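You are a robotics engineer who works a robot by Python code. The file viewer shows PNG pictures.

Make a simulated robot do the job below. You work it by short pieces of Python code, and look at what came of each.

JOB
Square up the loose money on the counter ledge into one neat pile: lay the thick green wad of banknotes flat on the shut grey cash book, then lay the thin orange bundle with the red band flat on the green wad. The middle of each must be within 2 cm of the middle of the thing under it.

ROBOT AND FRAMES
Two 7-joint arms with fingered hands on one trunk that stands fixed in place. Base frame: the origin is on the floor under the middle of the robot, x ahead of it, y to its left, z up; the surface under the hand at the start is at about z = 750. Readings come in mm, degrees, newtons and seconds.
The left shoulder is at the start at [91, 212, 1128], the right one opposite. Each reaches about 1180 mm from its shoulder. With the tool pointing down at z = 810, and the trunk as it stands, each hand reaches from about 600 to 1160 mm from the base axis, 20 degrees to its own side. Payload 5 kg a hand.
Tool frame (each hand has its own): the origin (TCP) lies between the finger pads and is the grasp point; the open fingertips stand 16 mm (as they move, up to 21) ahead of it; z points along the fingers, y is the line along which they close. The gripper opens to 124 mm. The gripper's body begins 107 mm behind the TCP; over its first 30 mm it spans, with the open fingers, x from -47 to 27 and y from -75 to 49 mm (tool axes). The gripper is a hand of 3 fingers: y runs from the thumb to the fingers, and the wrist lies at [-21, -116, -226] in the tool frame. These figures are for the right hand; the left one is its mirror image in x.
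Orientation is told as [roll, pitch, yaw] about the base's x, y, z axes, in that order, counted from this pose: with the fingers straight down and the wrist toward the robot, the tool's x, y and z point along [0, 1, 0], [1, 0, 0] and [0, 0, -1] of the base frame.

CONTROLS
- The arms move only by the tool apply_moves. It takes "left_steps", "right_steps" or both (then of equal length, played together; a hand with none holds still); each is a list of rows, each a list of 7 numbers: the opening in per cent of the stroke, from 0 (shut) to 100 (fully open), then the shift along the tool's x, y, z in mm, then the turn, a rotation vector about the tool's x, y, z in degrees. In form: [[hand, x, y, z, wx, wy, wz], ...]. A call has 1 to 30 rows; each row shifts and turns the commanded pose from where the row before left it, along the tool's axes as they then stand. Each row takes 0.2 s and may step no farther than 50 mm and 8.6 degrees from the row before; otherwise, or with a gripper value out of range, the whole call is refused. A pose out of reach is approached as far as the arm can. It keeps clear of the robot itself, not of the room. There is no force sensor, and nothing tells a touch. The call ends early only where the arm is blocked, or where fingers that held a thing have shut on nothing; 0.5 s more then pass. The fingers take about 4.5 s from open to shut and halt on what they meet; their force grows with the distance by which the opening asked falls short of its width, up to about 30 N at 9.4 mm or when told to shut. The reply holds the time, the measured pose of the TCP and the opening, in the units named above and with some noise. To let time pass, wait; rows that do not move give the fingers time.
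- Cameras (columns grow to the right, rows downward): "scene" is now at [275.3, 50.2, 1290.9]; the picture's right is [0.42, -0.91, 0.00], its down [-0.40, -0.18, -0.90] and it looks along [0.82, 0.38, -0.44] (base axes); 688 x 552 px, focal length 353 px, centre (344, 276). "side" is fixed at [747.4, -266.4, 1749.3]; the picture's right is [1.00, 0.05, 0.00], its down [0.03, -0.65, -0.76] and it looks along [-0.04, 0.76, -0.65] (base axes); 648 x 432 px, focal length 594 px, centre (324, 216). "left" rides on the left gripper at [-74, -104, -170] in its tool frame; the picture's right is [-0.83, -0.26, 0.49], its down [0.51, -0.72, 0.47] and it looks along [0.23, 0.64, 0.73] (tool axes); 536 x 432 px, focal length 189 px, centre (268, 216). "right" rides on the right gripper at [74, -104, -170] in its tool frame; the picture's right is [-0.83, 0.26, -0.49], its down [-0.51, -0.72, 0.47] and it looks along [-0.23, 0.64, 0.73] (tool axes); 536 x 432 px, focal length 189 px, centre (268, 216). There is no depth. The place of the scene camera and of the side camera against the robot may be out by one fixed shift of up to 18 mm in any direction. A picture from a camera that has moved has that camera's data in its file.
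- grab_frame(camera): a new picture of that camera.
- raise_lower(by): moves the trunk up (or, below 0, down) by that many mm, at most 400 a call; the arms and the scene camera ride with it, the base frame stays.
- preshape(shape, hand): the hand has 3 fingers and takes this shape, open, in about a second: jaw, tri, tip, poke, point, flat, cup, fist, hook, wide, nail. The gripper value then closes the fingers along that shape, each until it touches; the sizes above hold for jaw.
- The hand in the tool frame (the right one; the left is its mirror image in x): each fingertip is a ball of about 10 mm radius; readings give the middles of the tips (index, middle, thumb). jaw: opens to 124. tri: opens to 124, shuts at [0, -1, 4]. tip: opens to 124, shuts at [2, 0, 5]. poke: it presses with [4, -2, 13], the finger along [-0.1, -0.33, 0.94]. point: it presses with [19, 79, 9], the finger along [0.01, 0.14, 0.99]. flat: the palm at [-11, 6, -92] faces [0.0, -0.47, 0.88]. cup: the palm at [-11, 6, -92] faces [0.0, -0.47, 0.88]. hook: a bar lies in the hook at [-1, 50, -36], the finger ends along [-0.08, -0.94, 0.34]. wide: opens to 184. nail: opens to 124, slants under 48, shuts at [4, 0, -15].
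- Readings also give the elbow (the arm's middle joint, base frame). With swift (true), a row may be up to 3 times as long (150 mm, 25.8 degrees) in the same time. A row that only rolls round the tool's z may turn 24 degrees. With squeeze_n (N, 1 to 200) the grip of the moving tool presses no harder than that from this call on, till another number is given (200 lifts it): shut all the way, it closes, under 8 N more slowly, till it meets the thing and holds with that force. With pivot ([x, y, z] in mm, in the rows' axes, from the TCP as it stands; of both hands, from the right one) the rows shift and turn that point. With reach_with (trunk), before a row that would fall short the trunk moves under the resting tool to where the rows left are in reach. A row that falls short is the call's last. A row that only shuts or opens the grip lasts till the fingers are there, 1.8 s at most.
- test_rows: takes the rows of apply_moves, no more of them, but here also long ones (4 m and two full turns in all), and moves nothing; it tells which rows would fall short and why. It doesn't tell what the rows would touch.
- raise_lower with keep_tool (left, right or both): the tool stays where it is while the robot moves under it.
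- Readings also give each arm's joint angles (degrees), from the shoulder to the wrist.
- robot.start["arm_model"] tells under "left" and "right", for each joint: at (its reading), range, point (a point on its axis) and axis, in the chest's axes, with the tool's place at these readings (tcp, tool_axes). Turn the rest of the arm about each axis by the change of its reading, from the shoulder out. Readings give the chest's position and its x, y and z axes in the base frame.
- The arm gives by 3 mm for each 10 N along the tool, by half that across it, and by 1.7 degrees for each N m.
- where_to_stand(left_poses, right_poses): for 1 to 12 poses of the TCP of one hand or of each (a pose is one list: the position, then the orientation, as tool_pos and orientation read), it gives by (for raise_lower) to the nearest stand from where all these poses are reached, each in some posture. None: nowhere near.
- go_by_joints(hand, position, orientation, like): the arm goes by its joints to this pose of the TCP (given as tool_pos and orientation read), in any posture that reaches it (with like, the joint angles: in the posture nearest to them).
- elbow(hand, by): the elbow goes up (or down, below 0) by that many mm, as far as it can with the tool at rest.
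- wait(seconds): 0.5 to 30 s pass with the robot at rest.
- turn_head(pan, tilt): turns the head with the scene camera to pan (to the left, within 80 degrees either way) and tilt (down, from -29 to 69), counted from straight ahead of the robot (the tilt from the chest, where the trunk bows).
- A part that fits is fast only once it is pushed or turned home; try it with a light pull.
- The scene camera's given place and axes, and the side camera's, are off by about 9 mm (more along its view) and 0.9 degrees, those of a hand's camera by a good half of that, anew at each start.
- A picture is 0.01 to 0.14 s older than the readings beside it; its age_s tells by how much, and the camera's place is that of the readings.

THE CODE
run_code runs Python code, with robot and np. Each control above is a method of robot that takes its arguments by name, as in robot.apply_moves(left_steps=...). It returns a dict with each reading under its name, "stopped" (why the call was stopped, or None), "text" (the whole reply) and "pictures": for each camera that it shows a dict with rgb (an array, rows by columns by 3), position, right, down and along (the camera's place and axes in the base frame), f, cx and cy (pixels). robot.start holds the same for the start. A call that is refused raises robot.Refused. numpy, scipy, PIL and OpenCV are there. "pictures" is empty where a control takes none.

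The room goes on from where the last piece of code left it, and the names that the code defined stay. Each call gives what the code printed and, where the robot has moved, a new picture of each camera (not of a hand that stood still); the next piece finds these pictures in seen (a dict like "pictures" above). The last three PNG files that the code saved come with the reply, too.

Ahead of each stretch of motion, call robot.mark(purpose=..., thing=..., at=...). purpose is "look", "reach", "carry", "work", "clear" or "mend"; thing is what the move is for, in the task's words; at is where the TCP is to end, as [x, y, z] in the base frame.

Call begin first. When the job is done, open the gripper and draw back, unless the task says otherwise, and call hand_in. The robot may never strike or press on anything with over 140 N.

Request:
begin()

```text
The code runs in /workdir/runs/start0.
t: 0.0
left_tool_pos: [505.7, 533.8, 1289.4]
left_orientation: [0.0, 0.0, 0.0]
left_opening: 123.7
left_shape: jaw
left_fingertips: [[-8.8, 70.7, 3.8], [15.2, 72.0, 5.0], [-0.2, -71.1, 2.1]]
left_joint angles: [33.5, 94.5, 51.0, 108.2, 97.7, -101.5, 22.2]
left_elbow: [114.6, 685.3, 1193.2]
right_tool_pos: [600.4, 19.8, 1369.0]
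right_orientation: [0.0, 0.0, 0.1]
right_opening: 123.6
right_shape: jaw
right_fingertips: [[8.5, 70.5, 4.2], [-15.8, 71.7, 5.8], [0.2, -71.6, 1.7]]
right_joint angles: [152.6, 23.8, -62.2, 100.2, -93.9, 115.2, -106.3]
right_elbow: [478.0, -376.2, 1357.3]
trunk travel left (down, up): [-318.0, 245.0]
chest position: [74.9, 0.1, 1138.5]
chest axes: [[0.828, 0.0, -0.5607], [0.0, 1.0, 0.0], [0.5607, 0.0, 0.828]]
head pan, tilt: [24.8, 25.9]
at 0 s; pictures: scene, right, left, side
```

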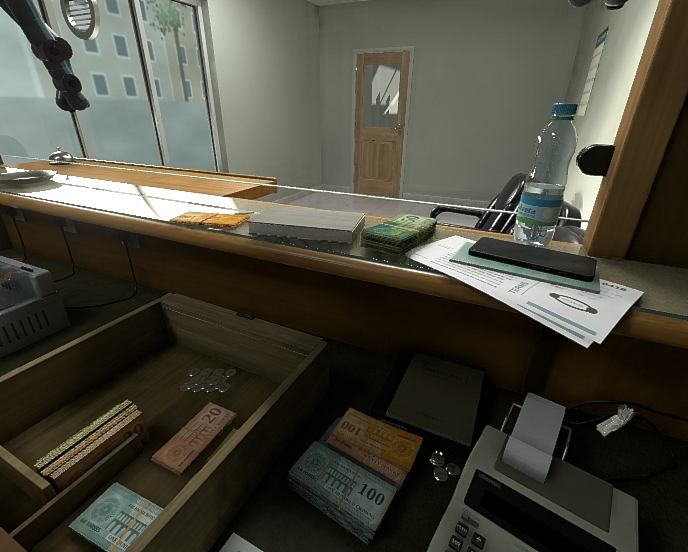

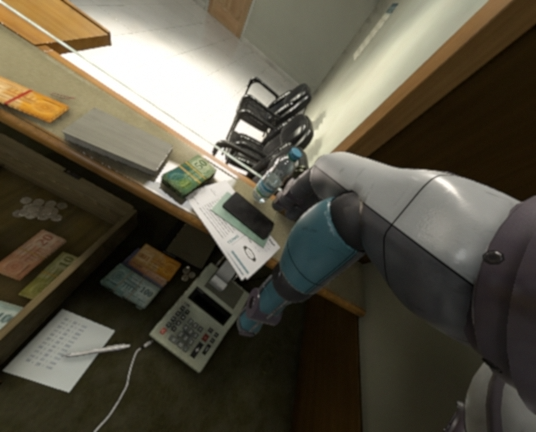

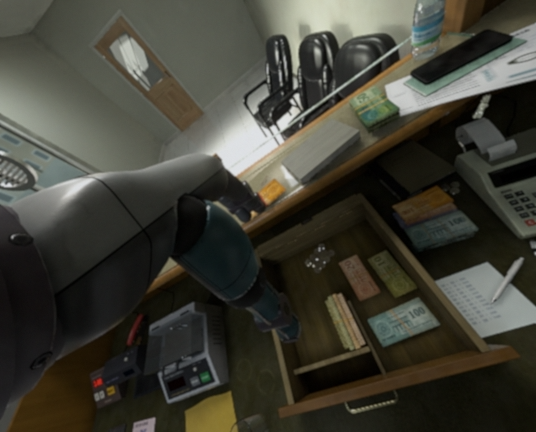

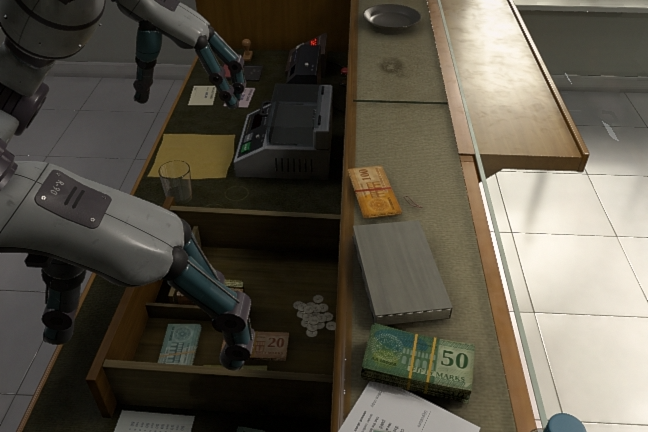

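```python
from PIL import Image
import numpy as np
S=robot.start
print(S.keys())
P0=S['pictures']
for k,v in P0.items():
    print(k,{a:(b if a!='rgb' else b.shape) for a,b in v.items()})
print(S['arm_model'])
def crop(p,box,s,name):
    im=Image.fromarray(p['rgb']).crop(box)
    im=im.resize((im.width*s,im.height*s),Image.BICUBIC)
    im.save(name)
crop(P0['side'],(320,150,520,432),5,'a.png')
crop(P0['scene'],(160,180,460,280),5,'b.png')
```

```text
dict_keys(['stopped', 'text', 't', 'left_tool_pos', 'left_orientation', 'left_opening', 'left_shape', 'left_fingertips', 'left_joint angles', 'left_elbow', 'right_tool_pos', 'right_orientation', 'right_opening', 'right_shape', 'right_fingertips', 'right_joint angles', 'right_elbow', 'trunk travel left (down, up)', 'chest position', 'chest axes', 'head pan, tilt', 'pictures', 'arm_model'])
scene {'position': array([ 275.3,   50.2, 1290.9]), 'right': array([ 0.4197, -0.9077,  0.    ]), 'down': array([-0.3971, -0.1836, -0.8992]), 'along': array([ 0.8162,  0.3774, -0.4375]), 'f': 352.6, 'cx': 344.0, 'cy': 276.0, 'age_s': 0.044, 'rgb': (552, 688, 3)}
right {'position': array([ 496. ,   93.4, 1539.3]), 'right': array([ 0.262 , -0.8298,  0.4927]), 'down': array([-0.7213, -0.5075, -0.4714]), 'along': array([ 0.6412, -0.2318, -0.7315]), 'f': 189.2, 'cx': 268.0, 'cy': 216.0, 'age_s': 0.029, 'rgb': (432, 536, 3)}
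left {'position': array([ 399.9,  461.4, 1460. ]), 'right': array([-0.2618, -0.8298, -0.4929]), 'down': array([-0.7208,  0.5077, -0.4718]), 'along': array([ 0.6418,  0.2318, -0.731 ]), 'f': 189.2, 'cx': 268.0, 'cy': 216.0, 'age_s': 0.021, 'rgb': (432, 536, 3)}
side {'position': array([ 747.4, -266.4, 1749.3]), 'right': array([0.9988, 0.0496, 0.    ]), 'down': array([ 0.0321, -0.6476, -0.7613]), 'along': array([-0.0377,  0.7604, -0.6484]), 'f': 593.5, 'cx': 324.0, 'cy': 216.0, 'age_s': 0.035, 'rgb': (432, 648, 3)}
{'left': {'at': [33.52, 94.5, 51.01, 108.24, 97.67, -101.49, 22.16], 'range': [[-66.0, 170.0], [-23.0, 147.0], [-147.0, 147.0], [2.0, 144.0], [-164.0, 164.0], [-115.0, 115.0], [-172.0, 172.0]], 'point': [[20.0, 127.9, 0.0], [20.0, 211.7, 0.0], [13.8, 354.8, 9.4], [2.7, 686.5, 67.0], [17.2, 667.5, 210.8], [48.9, 556.4, 488.0], [100.9, 556.4, 470.2]], 'axis': [[0.0, -1.0, 0.0], [0.8337, 0.0, 0.5522], [0.0433, -0.9969, -0.0654], [0.9944, 0.0494, -0.0938], [-0.1054, 0.3699, -0.9231], [-0.122, -0.926, -0.3572], [-0.9461, -0.0002, 0.3238]], 'slides': [False, False, False, False, False, False, False], 'tcp': [271.2, 535.1, 366.2], 'tool_axes': [[-0.0002, 1.0, 0.0003], [0.828, 0.0, 0.5608], [0.5608, 0.0003, -0.828]]}, 'right': {'at': [152.62, 23.8, -62.25, 100.24, -93.85, 115.16, -106.33], 'range': [[-66.0, 170.0], [-23.0, 147.0], [-147.0, 147.0], [2.0, 144.0], [-164.0, 164.0], [-115.0, 115.0], [-172.0, 172.0]], 'point': [[20.0, -128.0, 0.0], [20.0, -211.7, 0.0], [80.4, -269.6, 116.6], [212.3, -375.7, 407.8], [180.3, -262.0, 493.3], [84.2, -1.2, 606.9], [136.2, -1.2, 589.1]], 'axis': [[0.0, -1.0, 0.0], [0.888, 0.0, -0.4598], [0.4207, -0.4035, 0.8125], [-0.8723, -0.4261, 0.2401], [-0.3202, 0.8686, 0.3782], [-0.3102, 0.2811, -0.9081], [0.9463, 0.0001, -0.3233]], 'slides':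 [False, False, False, False, False, False, False], 'tcp': [306.6, 20.2, 485.2], 'tool_axes': [[-0.0001, 1.0, 0.0], [0.8277, 0.0001, 0.5612], [0.5612, 0.0001, -0.8277]]}}
at 0 s; pictures: a.png, b.png
```

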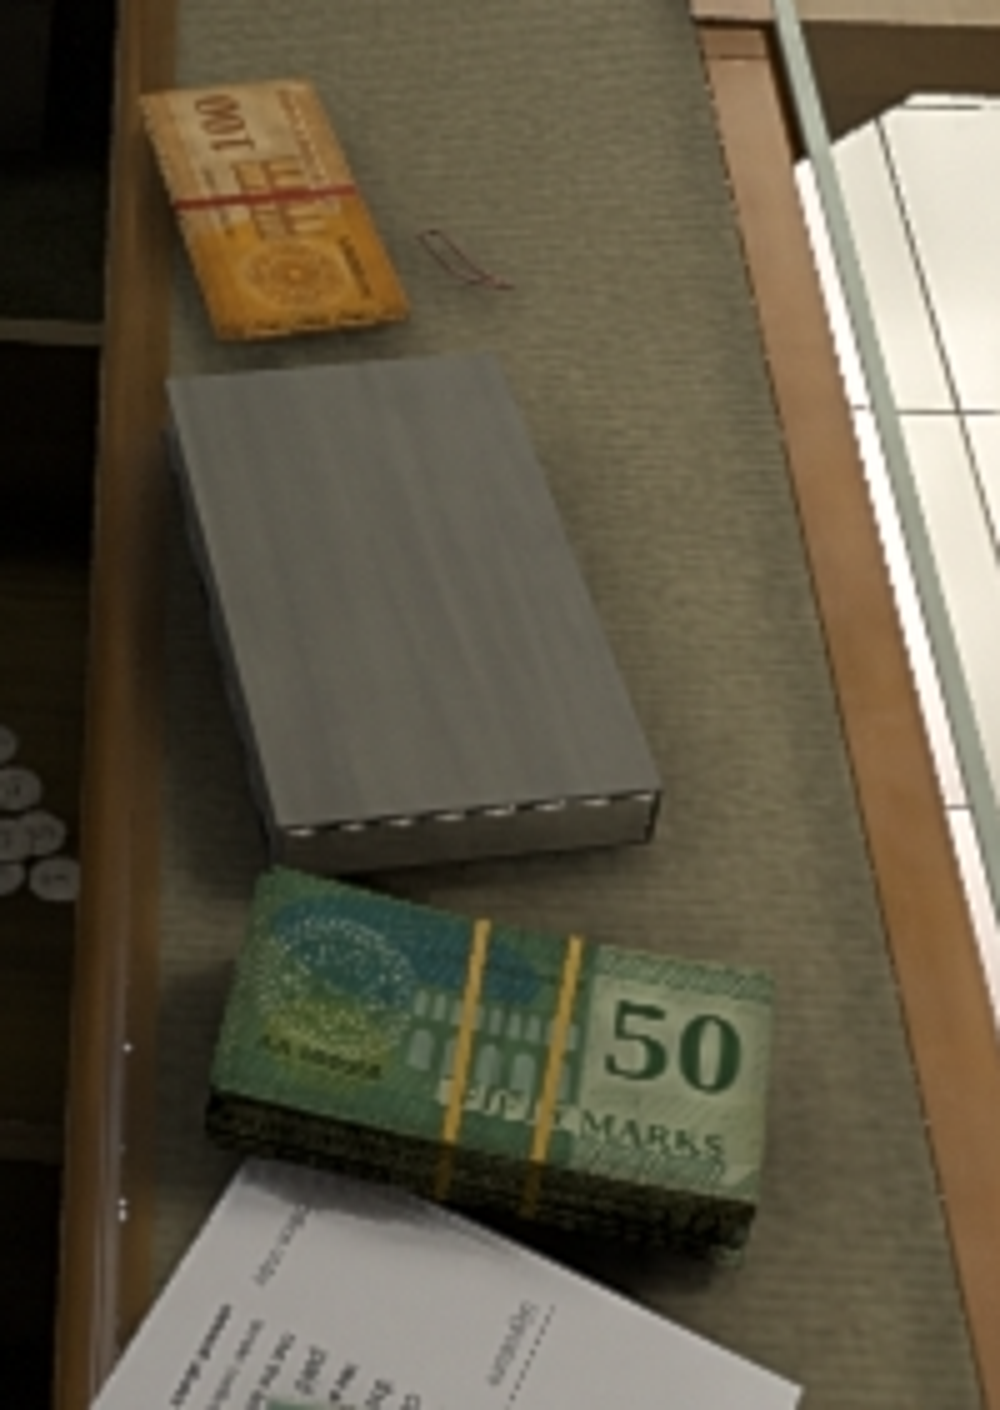

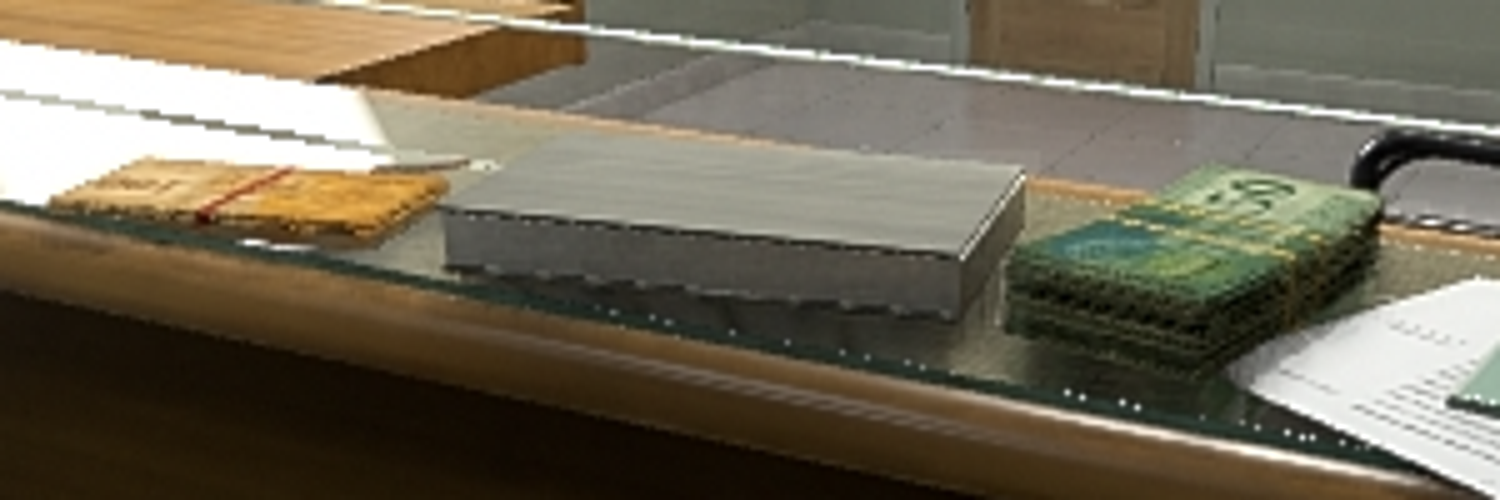

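```python
crop(P0['right'],(0,60,240,220),6,'a.png')
crop(P0['left'],(240,70,420,220),7,'b.png')
crop(P0['scene'],(0,0,688,552),2,'c.png')
```

```text
at 0 s; pictures: a.png, b.png, c.png
```

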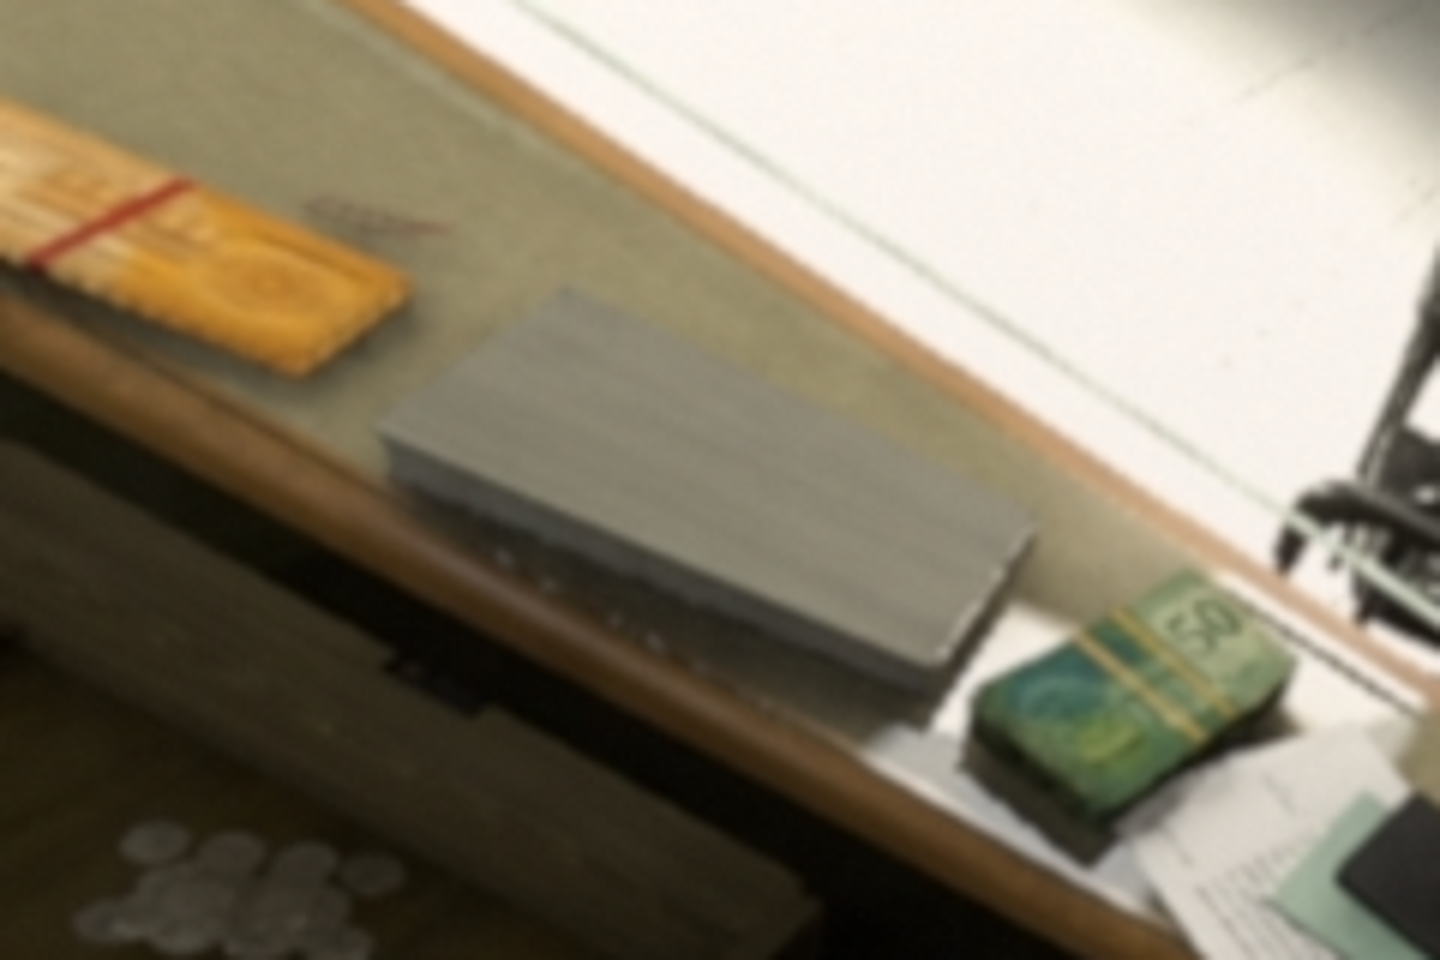

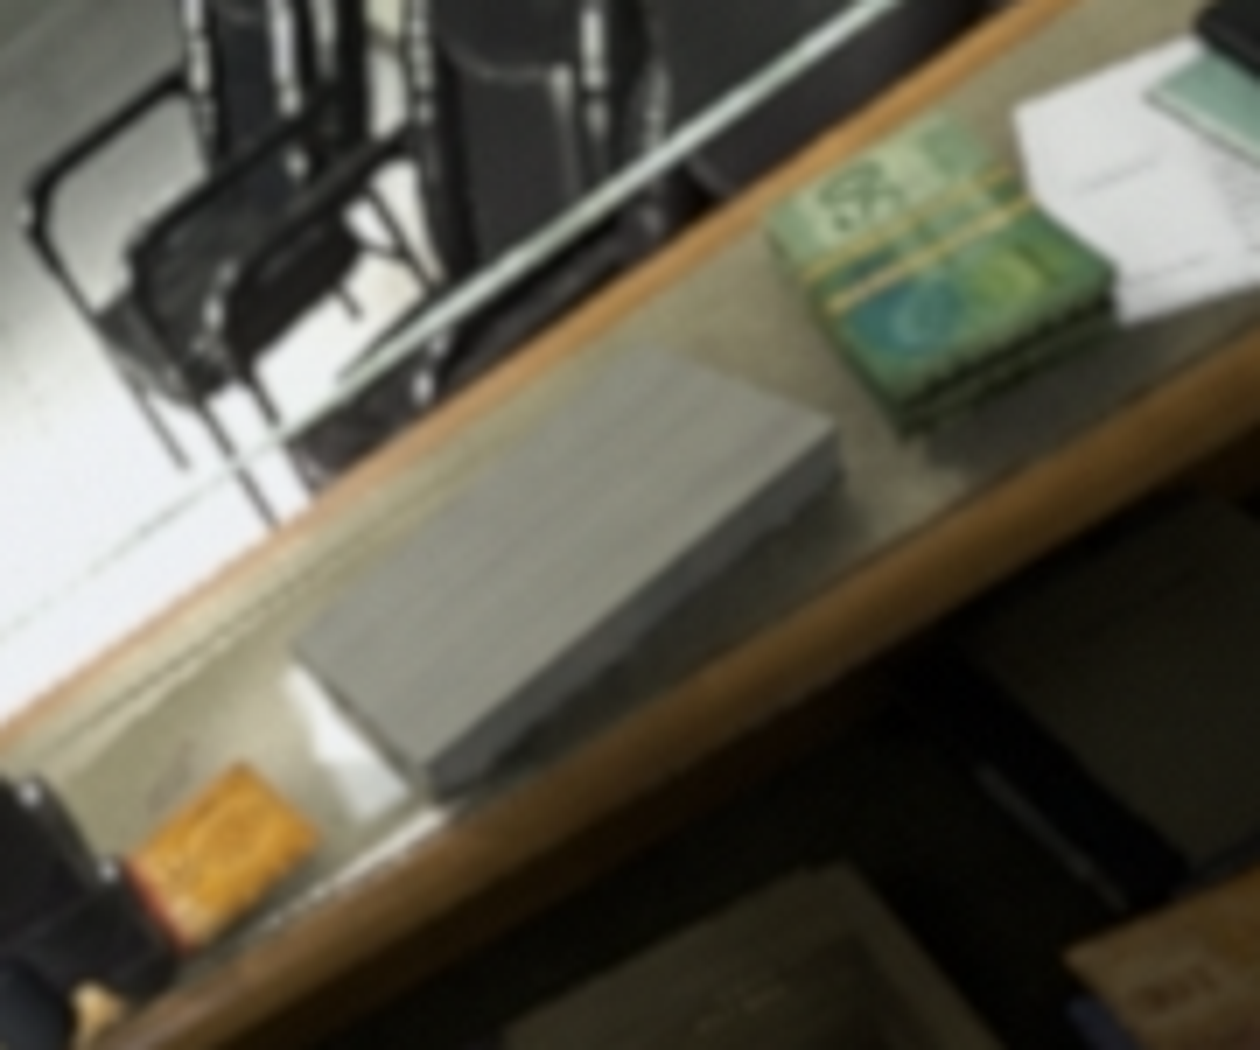

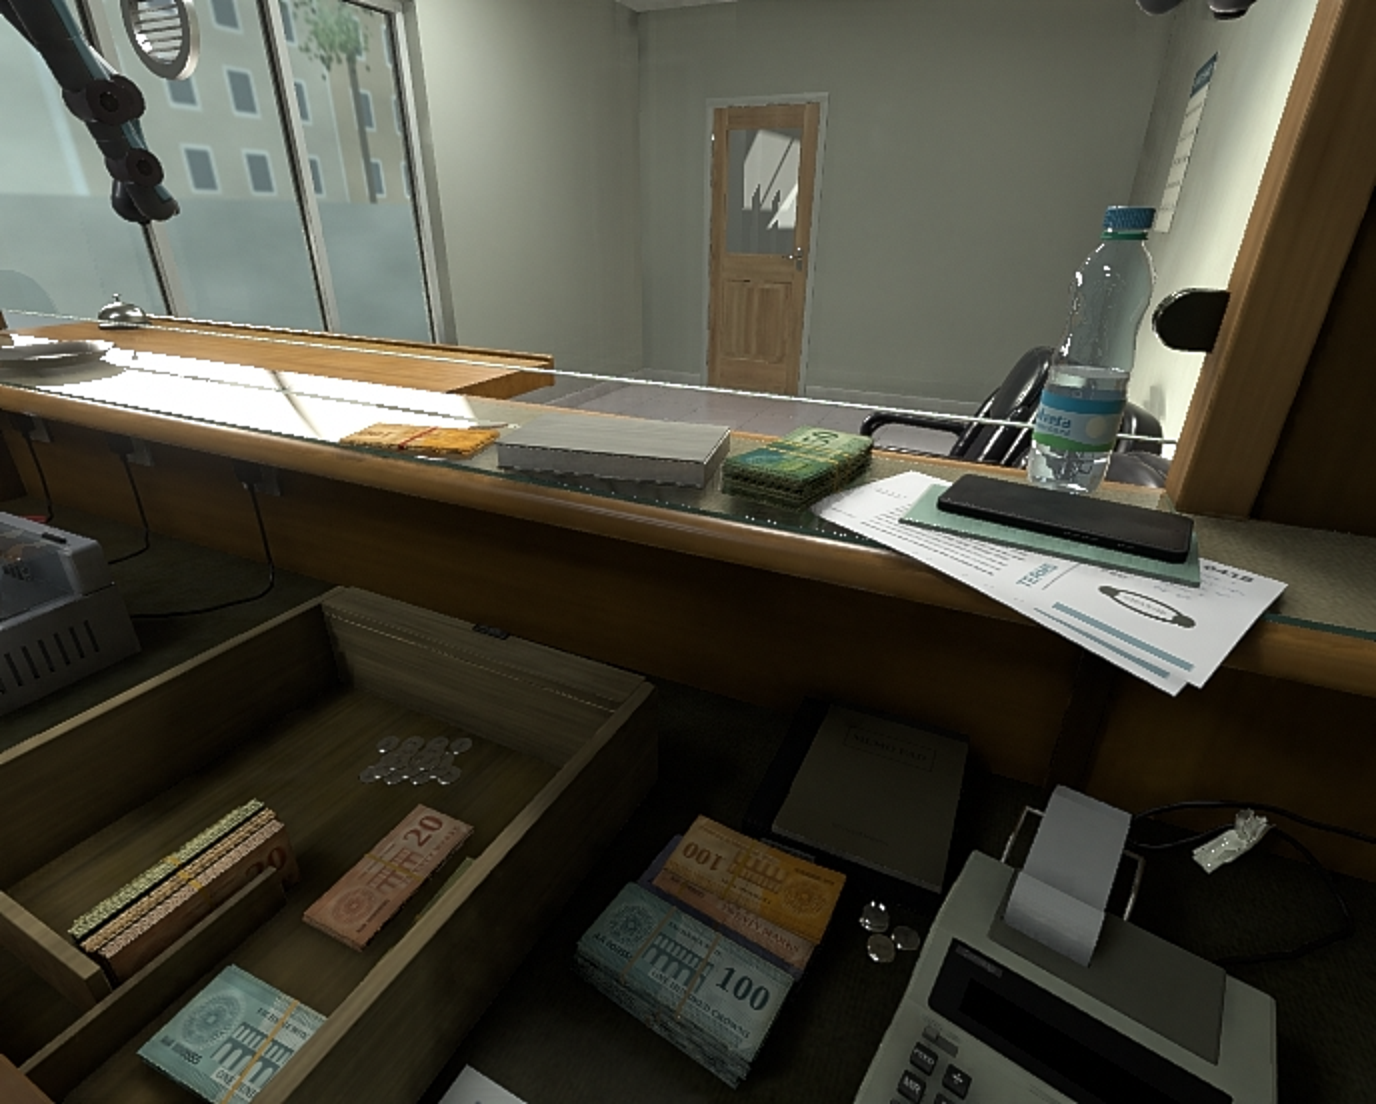

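```python
from scipy.optimize import least_squares
from scipy.spatial.transform import Rotation as Rot
def cv(off,s,d): return {k:(off[0]+v[0]/s,off[1]+v[1]/s) for k,v in d.items()}
obs={
'side':cv((320,150),5,dict(bNL=(167,381),bFL=(493,352),bFR=(661,787),bNR=(277,826),bFRb=(655,840),gNL=(265,866),gFL=(775,970),gFR=(757,1205),gNR=(210,1090),gNRb=(207,1140),oNL=(140,95),oFL=(307,78),oFR=(410,310),oNR=(220,332),pap=(803,1388))),
'scene':cv((160,180),5,dict(bNL=(441,207),bFL=(563,133),bFR=(1025,167),bNR=(962,257),bNLb=(445,268),bNRb=(960,322),gNL=(1008,250),gFL=(1200,167),gFR=(1382,195),gNR=(1205,303),gNRb=(1200,375),oNL=(50,200),oFL=(143,158),oFR=(447,177),oNR=(378,222),pap=(1478,278))),
'right':cv((0,60),6,dict(bNL=(381,428),bFL=(566,287),bFR=(1037,520),bNR=(937,665),gNL=(972,697),gFL=(1190,567),gFR=(1297,660),gNR=(1100,815),oFR=(412,277),oNR=(297,368))),
'left':cv((240,70),7,dict(bNL=(422,773),bFL=(293,645),bFR=(640,343),bNR=(835,420),gNL=(897,405),gFL=(765,215),gFR=(945,112),gNR=(1115,272),oFR=(242,762),oNR=(318,828),pap=(1013,108)))}
def camR(p): return np.array([p['right'],p['down'],p['along']])
def proj(p,X,e=np.zeros(6)):
    # e in camera axes
    v=(np.atleast_2d(X)-p['position'])@camR(p).T-e[:3]
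    v=Rot.from_rotvec(np.radians(e[3:])).apply(v)
    return np.squeeze(np.c_[p['cx']+p['f']*v[:,0]/v[:,2],p['cy']+p['f']*v[:,1]/v[:,2]])
def ray(p,uv,e=np.zeros(6)):
    d=np.array([(uv[0]-p['cx'])/p['f'],(uv[1]-p['cy'])/p['f'],1])
    d=Rot.from_rotvec(np.radians(e[3:])).inv().apply(d)@camR(p)
    return p['position']+e[:3]@camR(p), d/np.linalg.norm(d)
def tri(rs):
    A=sum(np.eye(3)-np.outer(d,d) for o,d in rs); b=sum((np.eye(3)-np.outer(d,d))@o for o,d in rs)
    return np.linalg.solve(A,b)
def onz(p,uv,z,e=np.zeros(6)):
    o,d=ray(p,uv,e); return o+d*(z-o[2])/d[2]
cams=list(obs)
names=[n for n in sorted({n for c in obs for n in obs[c]}) if sum(n in obs[c] for c in cams)>1]
X0=np.array([tri([ray(P0[c],obs[c][n]) for c in cams if n in obs[c]]) for n in names])
np.set_printoptions(precision=1,suppress=True,linewidth=160)
sig={'side':[10,10,12,.6,.6,.6],'scene':[10,10,12,.6,.6,.6],'left':[3,3,4,.35,.35,.35],'right':[3,3,4,.35,.35,.35]}
def res(x):
    E=x[:24].reshape(4,6); X=dict(zip(names,x[24:].reshape(-1,3))); r=[]
    for i,c in enumerate(cams):
        r+=list(E[i]/sig[c])
        for n in names:
            if n in obs[c]: r+=list((proj(P0[c],X[n],E[i])-obs[c][n])/(0.5 if n[0]=='b' else 0.9))
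    for o in 'bgo':
        z=np.array([X[o+k][2] for k in ['NL','FL','FR','NR']]); r+=list((z-z.mean())/0.7)
    return np.array(r)
s=least_squares(res,np.r_[np.zeros(24),X0.ravel()])
E=dict(zip(cams,s.x[:24].reshape(4,6))); X=dict(zip(names,s.x[24:].reshape(-1,3)))
print(s.cost,E)
for n,a in zip(names,X0): print(n,a,X[n])
for o in 'bgo':
    c=np.array([X[o+k] for k in ['NL','FL','FR','NR']])
    print(o,c.mean(0),[ (round(np.linalg.norm(c[i]-c[i-1]),1), round(np.degrees(np.arctan2(*(c[i]-c[i-1])[1::-1])),1)) for i in range(4)])
```

```text
26.005275380730094 {'side': array([ 9. , 10. ,  1.9, -0.1, -0.1,  0.2]), 'scene': array([ 1.1, -2.2, 14. , -0.2, -0.5,  0.3]), 'right': array([-1. ,  2.5, -2. ,  0.2, -0.1,  0.4]), 'left': array([-1.5, -1.5, -0.9, -0. ,  0.3, -0.1])}
bFL [ 868.5  480.2 1105.9] [ 876.8  480.9 1100.3]
bFR [ 904.1  294.7 1104.4] [ 911.5  293.3 1100.4]
bNL [ 763.2  460.7 1105.5] [ 770.2  459.9 1100.4]
bNR [ 797.4  274.3 1105.6] [ 803.6  272.9 1100.6]
gFL [ 925.4  229.2 1108. ] [ 933.3  228.1 1103.7]
gFR [ 911.9  159.9 1107.8] [ 919.4  157.2 1103.7]
gNL [ 791.5  256.5 1108. ] [ 798.8  255.2 1103.8]
gNR [ 777.4  186.1 1107.6] [ 784.2  183.8 1103.5]
gNRb [ 773.8  187.2 1081.7] [ 784.7  184.  1080. ]
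oFL [ 811.7  668.9 1083. ] [ 820.8  658.6 1082.5]
oFR [ 845.4  524.  1087.4] [ 853.   524.3 1082.4]
oNL [ 747.9  652.1 1084.3] [ 758.   642.9 1082.6]
oNR [ 780.7  506.4 1089.5] [ 788.2  507.3 1082.8]
pap [ 920.5  125.  1078.6] [ 930.   122.6 1076.8]
b [ 840.5  376.8 1100.4] [(np.float64(190.0), np.float64(100.1)), (np.float64(108.7), np.float64(11.1)), (np.float64(190.8), np.float64(-79.5)), (np.float64(109.8), np.float64(-169.3))]
g [ 858.9  206.1 1103.7] [(np.float64(72.8), np.float64(78.4)), (np.float64(137.2), np.float64(-11.4)), (np.float64(72.2), np.float64(-101.1)), (np.float64(137.8), np.float64(168.9))]
o [ 805.   583.3 1082.6] [(np.float64(138.9), np.float64(102.6)), (np.float64(64.8), np.float64(14.1)), (np.float64(138.2), np.float64(-76.5)), (np.float64(67.0), np.float64(-165.3))]
at 0 s; pictures: none, as the robot has not moved
```

```python
def plane(c,a,b):
    o,d1=ray(P0[c],a,E[c]); _,d2=ray(P0[c],b,E[c]); n=np.cross(d1,d2); return o,n/np.linalg.norm(n)
def line(*pl):
    for y in (100,400,700):
        A=np.array([[n[0],n[2]] for o,n in pl]); b=np.array([n@o-n[1]*y for o,n in pl]); print('  ',y,np.linalg.lstsq(A,b,rcond=None)[0])
sd=lambda u,v:(320+u/5,150+v/5); sc=lambda u,v:(160+u/5,180+v/5)
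print('glass lower edge'); line(plane('side',sd(783,0),sd(1000,790)),plane('scene',sc(350,0),sc(1500,130)))
print('plate near edge'); line(plane('side',sd(180,0),sd(155,1150)),plane('scene',sc(300,255),sc(1300,420)))
print('bottle cap',tri([ray(P0['side'],(566,425),E['side']),ray(P0['scene'],(565,104),E['scene'])]))
print('bottle base',onz(P0['scene'],(533,243),1076,E['scene']))
print('post',onz(P0['scene'],(588,256),1076,E['scene']),onz(P0['scene'],(625,259),1076,E['scene']))
print('phone',[onz(P0['scene'],u,1088,E['scene']) for u in [(469,250),(483,237),(596,259),(593,277)]])
print('paper',[onz(P0['side'],sd(*u),1077,E['side']) for u in [(245,1165),(803,1388),(410,1197),(90,1405)]])
# heights from vertical edges
def zat(c,uv,xy):
    o,d=ray(P0[c],uv,E[c]); t=(np.array(xy)-o[:2])@d[:2]/(d[:2]@d[:2]); return (o+t*d)
print(zat('scene',obs['scene']['bNLb'],X['bNL'][:2]),zat('scene',obs['scene']['bNRb'],X['bNR'][:2]),zat('side',obs['side']['bFRb'],X['bFR'][:2]))
fr=[robot.grab_frame(camera='scene') for i in range(4)]
print(fr[0]['text'])
av=dict(P0['scene']); av['rgb']=np.mean([f['pictures']['scene']['rgb'] for f in fr],0).astype(np.uint8)
crop(av,(160,200,270,245),13,'a.png')
crop(av,(345,200,455,265),13,'b.png')
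crop(P0['side'],(0,0,330,400),4,'c.png')
```

```text
glass lower edge
   100 [1004.4 1112.1]
   400 [1000.8 1114. ]
   700 [ 997.2 1115.9]
plate near edge
   100 [ 771.2 1077.4]
   400 [ 771.8 1073.6]
   700 [ 772.5 1069.9]
bottle cap [ 944.1   -0.3 1292.9]
bottle base [ 947.7   -6.2 1076. ]
post [ 919.9  -84.2 1076. ] [ 930.8 -135.1 1076. ]
phone [array([ 831.7,   88.4, 1088. ]), array([ 905.4,   74.2, 1088. ]), array([ 875.5,  -85.2, 1088. ]), array([ 801.8,  -71.1, 1088. ])]
paper [array([ 794.7,  179. , 1077. ]), array([ 930.1,  123.2, 1077. ]), array([ 837.1,  171.8, 1077. ]), array([ 756.8,  109.4, 1077. ])]
[ 769.5  460.7 1078.2] [ 803.5  273.  1076.6] [ 912.9  292.9 1078.5]
taken
at 0 s; pictures: a.png, b.png, c.png
```

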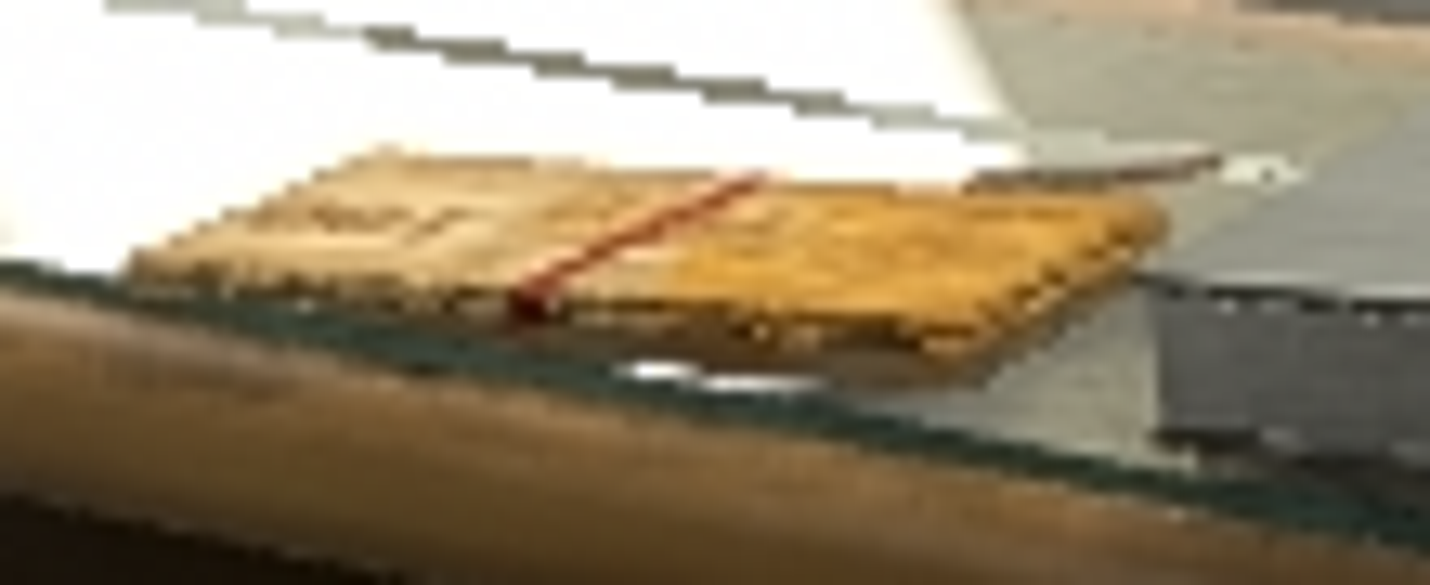

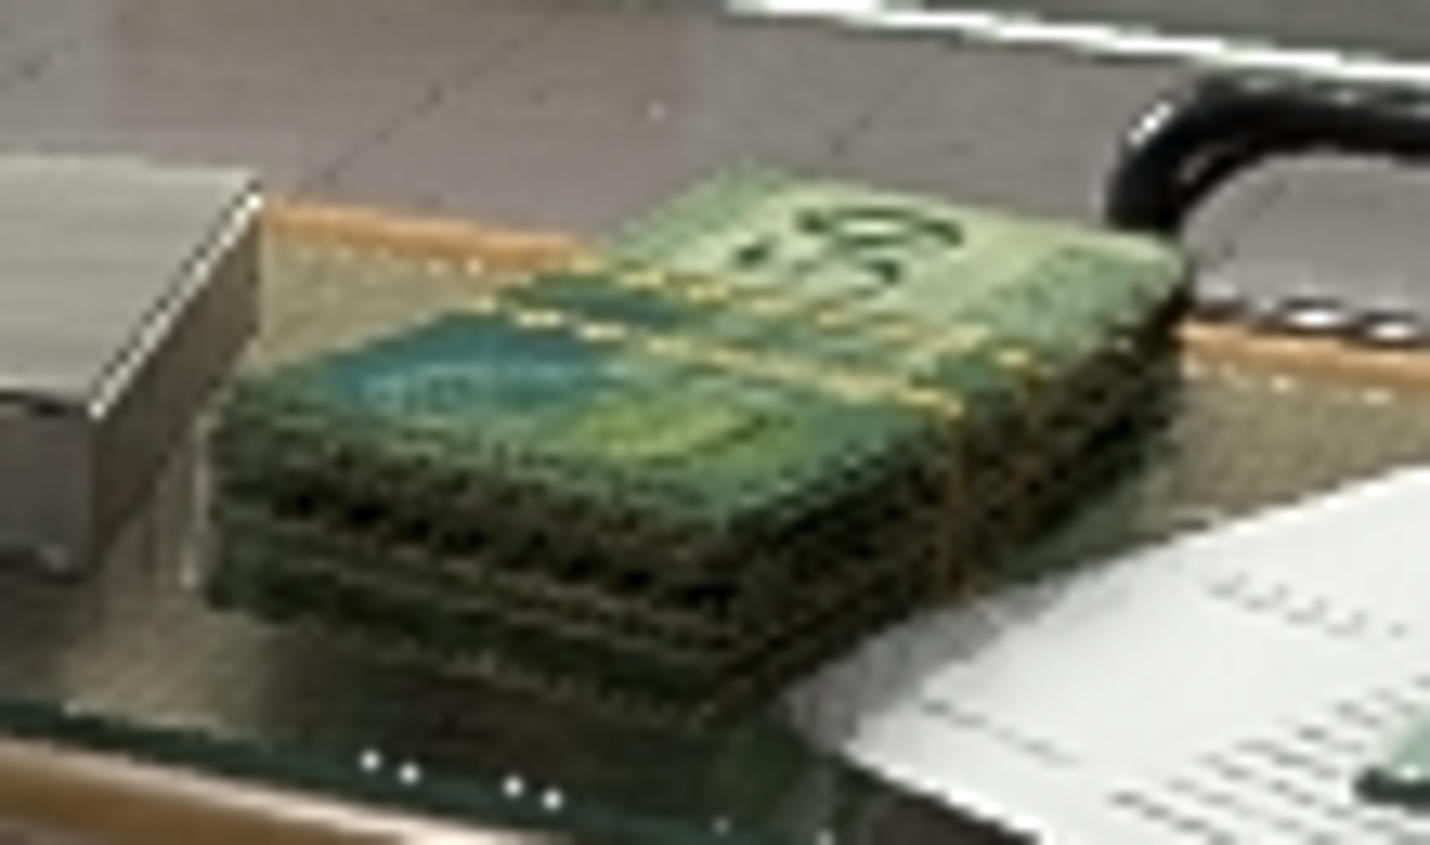

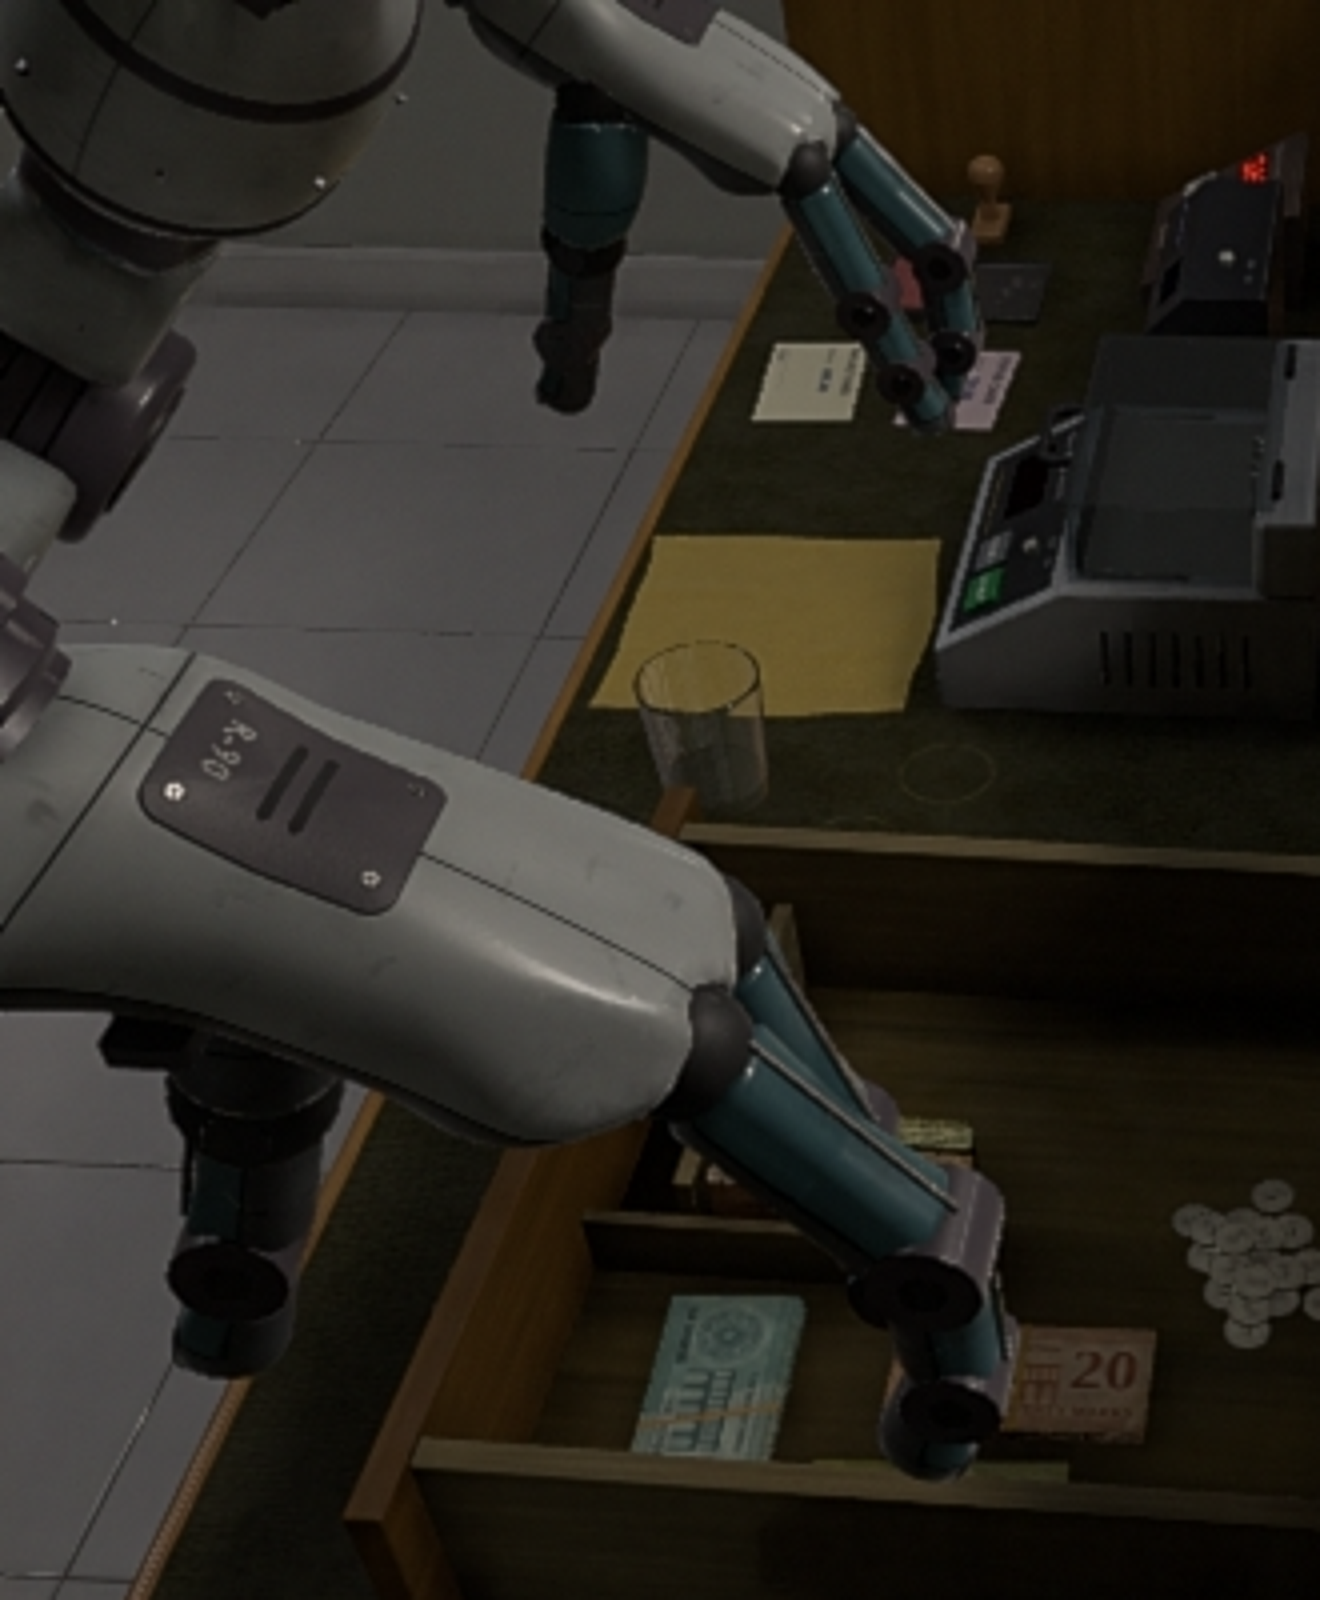

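```python
from scipy.spatial.transform import Slerp
from scipy.special import comb
R0=np.array([[0,1,0],[1,0,0],[0,0,-1.]]).T
def ori(o): return Rot.from_euler('xyz',o,degrees=True).as_matrix()@R0
st=S
def pose(h,r=None):
    r=r or st
    return np.array(r[h+'_tool_pos'],float),ori(r[h+'_orientation'])
def rows_from(p,R,way):
    rows=[]
    for g,q,Q in way:
        rows.append([float(g)]+[float(v) for v in R.T@(q-p)]+[float(v) for v in Rot.from_matrix(R.T@Q).as_rotvec(degrees=True)]); p,R=q,Q
    return rows
def ease(t): t=np.clip(t,0,1); return t*t*(3-2*t)
def bez(ctrl,Ra,Rb,ga,gb,n,rs=(0,1),gs=(0,1)):
    ctrl=np.array(ctrl,float); k=len(ctrl)-1; sl=Slerp([0,1],Rot.from_matrix([Ra,Rb]))
    u=np.linspace(0,1,400); C=sum(comb(k,i)*(u**i*(1-u)**(k-i))[:,None]*ctrl[i] for i in range(k+1))
    L=np.r_[0,np.cumsum(np.linalg.norm(np.diff(C,axis=0),axis=1))]+u*1e-6; way=[]
    for i in range(1,n+1):
        t=i/n; q=np.array([np.interp(ease(t)*L[-1],L,C[:,j]) for j in range(3)])
        way.append((ga+(gb-ga)*np.clip((t-gs[0])/(gs[1]-gs[0]),0,1),q,sl(float(ease((t-rs[0])/(rs[1]-rs[0])))).as_matrix()))
    return way
def chk(rows):
    a=np.array(rows); print(len(a),'rows max',np.linalg.norm(a[:,1:4],axis=1).max().round(1),np.linalg.norm(a[:,4:],axis=1).max().round(1))
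p,R=pose('right')
Rg=ori([0,0,78.7]); pg=np.array([859,206,1150.])
w1=bez([p,[800,170,1330],[859,206,1250],pg],R,Rg,100,74,18,rs=(0,.9),gs=(0.2,.8))
r1=rows_from(p,R,w1); chk(r1)
Rp=ori([0,0,10.5])
t=robot.test_rows(right_steps=rows_from(p,R,w1+[(74,np.array([859,206,1095.]),Rg),(74,np.array([859,206,1160.]),Rg),(74,np.array([840,377,1160.]),Rp),(74,np.array([840,377,1120.]),Rp),(74,np.array([840,377,1190.]),Rp),(74,np.array([700,100,1260.]),Rp)]))
print(t['text'])
pl,Rl=pose('left'); Ro=ori([0,0,13.5])
t=robot.test_rows(left_steps=rows_from(pl,Rl,[(70,np.array([805,583,1200.]),Ro),(70,np.array([805,583,1090.]),Ro),(70,np.array([805,583,1180.]),Ro),(70,np.array([840,377,1180.]),Rp),(70,np.array([840,377,1140.]),Rp)]))
print(t['text'])
```

```text
18 rows max 35.1 7.3
right hand would fall short: row 11, 12, 13, 14, 15, 16, 17, 18, 19, 20, 21 (row 11: joint 7 at its end (1 is at the shoulder); short by 27.0 mm and 5.0 degrees; another posture of the arm reaches the last pose; with reach_with the robot looks for a place from which the rows are in reach)
right fingertips at the last pose, as now bent (base frame): [[769.0, 122.0, 1256.0], [774.0, 97.0, 1255.0], [630.0, 87.0, 1258.0]]
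every row is in reach
left fingertips at the last pose, as now bent (base frame): [[910.0, 382.0, 1136.0], [906.0, 407.0, 1135.0], [768.0, 365.0, 1138.0]]
at 0 s; pictures: scene, side
```

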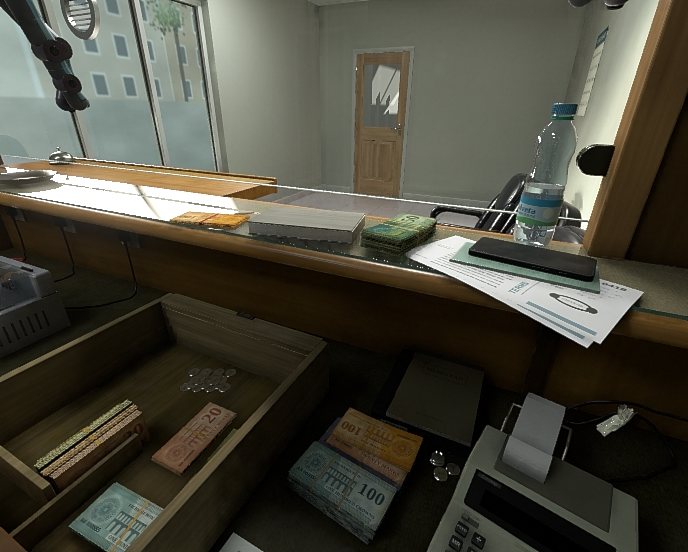

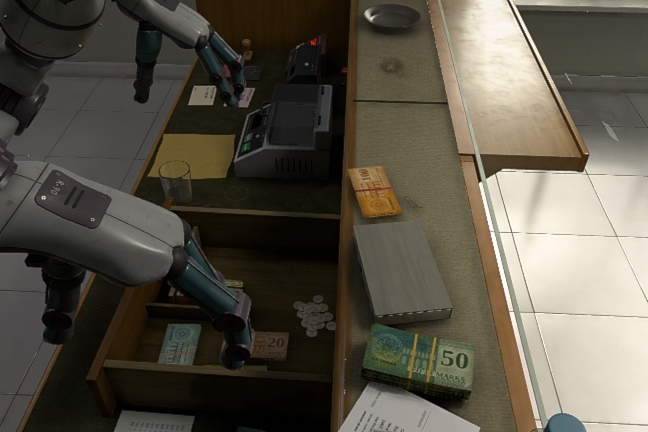

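```python
AM=S['arm_model']
def fk(h,q,r=None):
    r=r or st; m=AM[h]; T=np.eye(4); pts=[]
    for i in range(7):
        pt=np.array(m['point'][i]); pts.append(T[:3,:3]@pt+T[:3,3])
        Rr=Rot.from_rotvec(np.array(m['axis'][i])*np.radians(q[i]-m['at'][i])).as_matrix()
        A=np.eye(4); A[:3,:3]=Rr; A[:3,3]=pt-Rr@pt; T=T@A
    C=np.array(r['chest axes']).T; c=np.array(r['chest position'])
    return C@(T[:3,:3]@m['tcp']+T[:3,3])+c, C@T[:3,:3]@np.array(m['tool_axes']).T, np.array(pts)@C.T+c
def ik(h,q0,p,R):
    def f(q):
        a,B,_=fk(h,q); return np.r_[a-p,5*Rot.from_matrix(B@R.T).as_rotvec(degrees=True),0.05*(q-q0)]
    return least_squares(f,q0).x
def follow(h,way,every=1):
    q=np.array(st[h+'_joint angles']); p,R=pose(h)
    for i,(g,a,B) in enumerate(way):
        sl=Slerp([0,1],Rot.from_matrix([R,B]))
        for t in np.linspace(0,1,6)[1:]: q=ik(h,q,p+(a-p)*t,sl(t).as_matrix())
        p,R=a,B
        if i%every==0 or i==len(way)-1:
            pts=fk(h,q)[2]; print(a,q,'elbow',pts[3],'wrist',pts[5])
for h,yaw in [('left',-101.3),('left',78.7),('right',-101.3),('right',78.7)]:
    p,R=pose(h); Rg=ori([0,0,yaw])
    way=[(74,np.array([859,206,1190.]),Rg),(74,np.array([859,206,1095.]),Rg),(74,np.array([859,206,1160.]),Rg),(74,np.array([840,377,1160.]),Rp),(74,np.array([840,377,1120.]),Rp)]
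    print(h,yaw); follow(h,way)
    print(robot.test_rows(**{h+'_steps':rows_from(p,R,way)})['text'])
```

```text
left -101.3
[ 859.  206. 1190.] [-28.9 150.7  71.1  49.  147.8 -95.3 -77.7] elbow [ 483.2  416.3 1314.2] wrist [ 902.6  315.3 1415.5]
[ 859.  206. 1095.] [-33.2 146.6  69.8  57.8 146.1 -87.  -79.2] elbow [ 481.8  447.  1277.3] wrist [ 902.6  315.3 1320.5]
[ 859.  206. 1160.] [-30.1 149.2  70.7  52.3 147.3 -92.5 -78. ] elbow [ 482.2  428.  1302.8] wrist [ 902.6  315.3 1385.5]
[ 840.  377. 1160.] [  4.6 139.2  28.1  90.1 107.6 -50.3  42.4] elbow [ 303.2  511.4 1436.5] wrist [ 722.3  376.9 1385.5]
[ 840.  377. 1120.] [  3.2 138.9  26.3  92.7 104.6 -46.8  45.7] elbow [ 309.5  514.6 1428.9] wrist [ 722.3  376.9 1345.5]
left hand would fall short: row 1, 3 (row 1: joint 2 at its end (1 is at the shoulder); short by 13.0 mm and 3.0 degrees; another posture of the arm reaches the last pose; with reach_with the robot looks for a place from which the rows are in reach)
left fingertips at the last pose, as now bent (base frame): [[910.0, 383.0, 1116.0], [906.0, 407.0, 1115.0], [768.0, 365.0, 1118.0]]
left 78.7
[ 859.  206. 1190.] [-11.8 162.2  48.   71.8 103.3 -99.5 112.9] elbow [ 440.9  332.9 1432.9] wrist [ 815.3   96.7 1415.5]
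[ 859.  206. 1095.] [-15.8 160.6  46.3  78.5 101.2 -94.  120.1] elbow [ 459.1  346.2 1404.7] wrist [ 815.4   96.7 1320.5]
[ 859.  206. 1160.] [-12.9 161.5  47.5  74.3 102.8 -97.8 115.3] elbow [ 446.1  338.3 1424.7] wrist [ 815.4   96.7 1385.5]
[ 840.  377. 1160.] [ -8.1 128.7  52.   90.1  92.2 -64.7  45.4] elbow [ 323.7  567.3 1350.7] wrist [ 722.3  376.9 1385.5]
[ 840.  377. 1120.] [ -9.8 127.6  50.7  92.7  89.5 -62.1  48. ] elbow [ 325.5  573.9 1337.8] wrist [ 722.3  376.9 1345.5]
left hand would fall short: row 1, 2, 3, 4 (row 1: joint 2, 6 at its end (1 is at the shoulder); short by 49.0 mm and 8.0 degrees; another posture of the arm reaches the last pose; with reach_with the robot looks for a place from which the rows are in reach)
left fingertips at the last pose, as now bent (base frame): [[910.0, 383.0, 1116.0], [906.0, 407.0, 1115.0], [768.0, 365.0, 1118.0]]
right -101.3
[ 859.  206. 1190.] [ 145.3  -29.   -88.4    9.  -109.2  127.2  -54.4] elbow [ 465.1   51.5 1273.5] wrist [ 810.   294.6 1408.4]
[ 859.  206. 1095.] [ 138.6  -29.8  -89.7    8.9 -110.   124.6  -51.3] elbow [ 475.9   57.6 1227. ] wrist [ 830.9  306.1 1319. ]
[ 859.  206. 1160.] [ 143.2  -29.3  -88.9    8.9 -109.3  126.5  -53.4] elbow [ 468.9   53.7 1259.1] wrist [ 817.4  298.6 1380.7]
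[ 840.  377. 1160.] [ 142.6  -17.4  -82.3   44.3 -108.3   81.1 -127.6] elbow [ 512.8  -34.6 1273.2] wrist [ 730.   334.9 1385.5]
[ 840.  377. 1120.] [ 139.9  -15.9  -84.    48.5 -109.8   79.7 -124.5] elbow [ 523.7  -46.3 1253.9] wrist [ 730.1  334.9 1345.5]
right hand would fall short: row 1, 2, 3, 4 (row 1: joint 2, 6 at its end (1 is at the shoulder); short by 64.0 mm and 18.0 degrees; another posture of the arm reaches the last pose; with reach_with the robot looks for a place from which the rows are in reach)
right fingertips at the last pose, as now bent (base frame): [[909.0, 399.0, 1116.0], [915.0, 374.0, 1115.0], [770.0, 364.0, 1118.0]]
right 78.7
[ 859.  206. 1190.] [ 132.2   -1.   -58.2   47.4  -87.7   86.2 -208. ] elbow [ 561.8 -172.9 1213.4] wrist [ 857.2   88.2 1415.5]
[ 859.  206. 1095.] [ 124.4    2.6  -60.5   56.4  -90.2   81.3 -206.1] elbow [ 570.7 -202.  1147.6] wrist [ 857.3   88.2 1320.5]
[ 859.  206. 1160.] [ 129.6    0.3  -58.9   50.8  -88.4   84.7 -207.1] elbow [ 566.1 -183.6 1191.7] wrist [ 857.3   88.2 1385.5]
[ 840.  377. 1160.] [ 138.8  -18.1  -74.1   44.3 -117.4   84.8 -129.1] elbow [ 518.3  -29.8 1249.6] wrist [ 730.1  334.9 1385.5]
[ 840.  377. 1120.] [ 135.8  -16.6  -75.8   48.5 -118.8   83.7 -126.3] elbow [ 528.9  -41.6 1226.8] wrist [ 730.1  334.9 1345.5]
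right hand would fall short: row 1, 2, 3, 4 (row 1: joint 7 at its end (1 is at the shoulder); short by 98.0 mm and 22.0 degrees; another posture of the arm reaches the last pose; with reach_with the robot looks for a place from which the rows are in reach)
right fingertips at the last pose, as now bent (base frame): [[909.0, 399.0, 1116.0], [915.0, 374.0, 1115.0], [770.0, 364.0, 1118.0]]
at 0 s; pictures: scene, side
```

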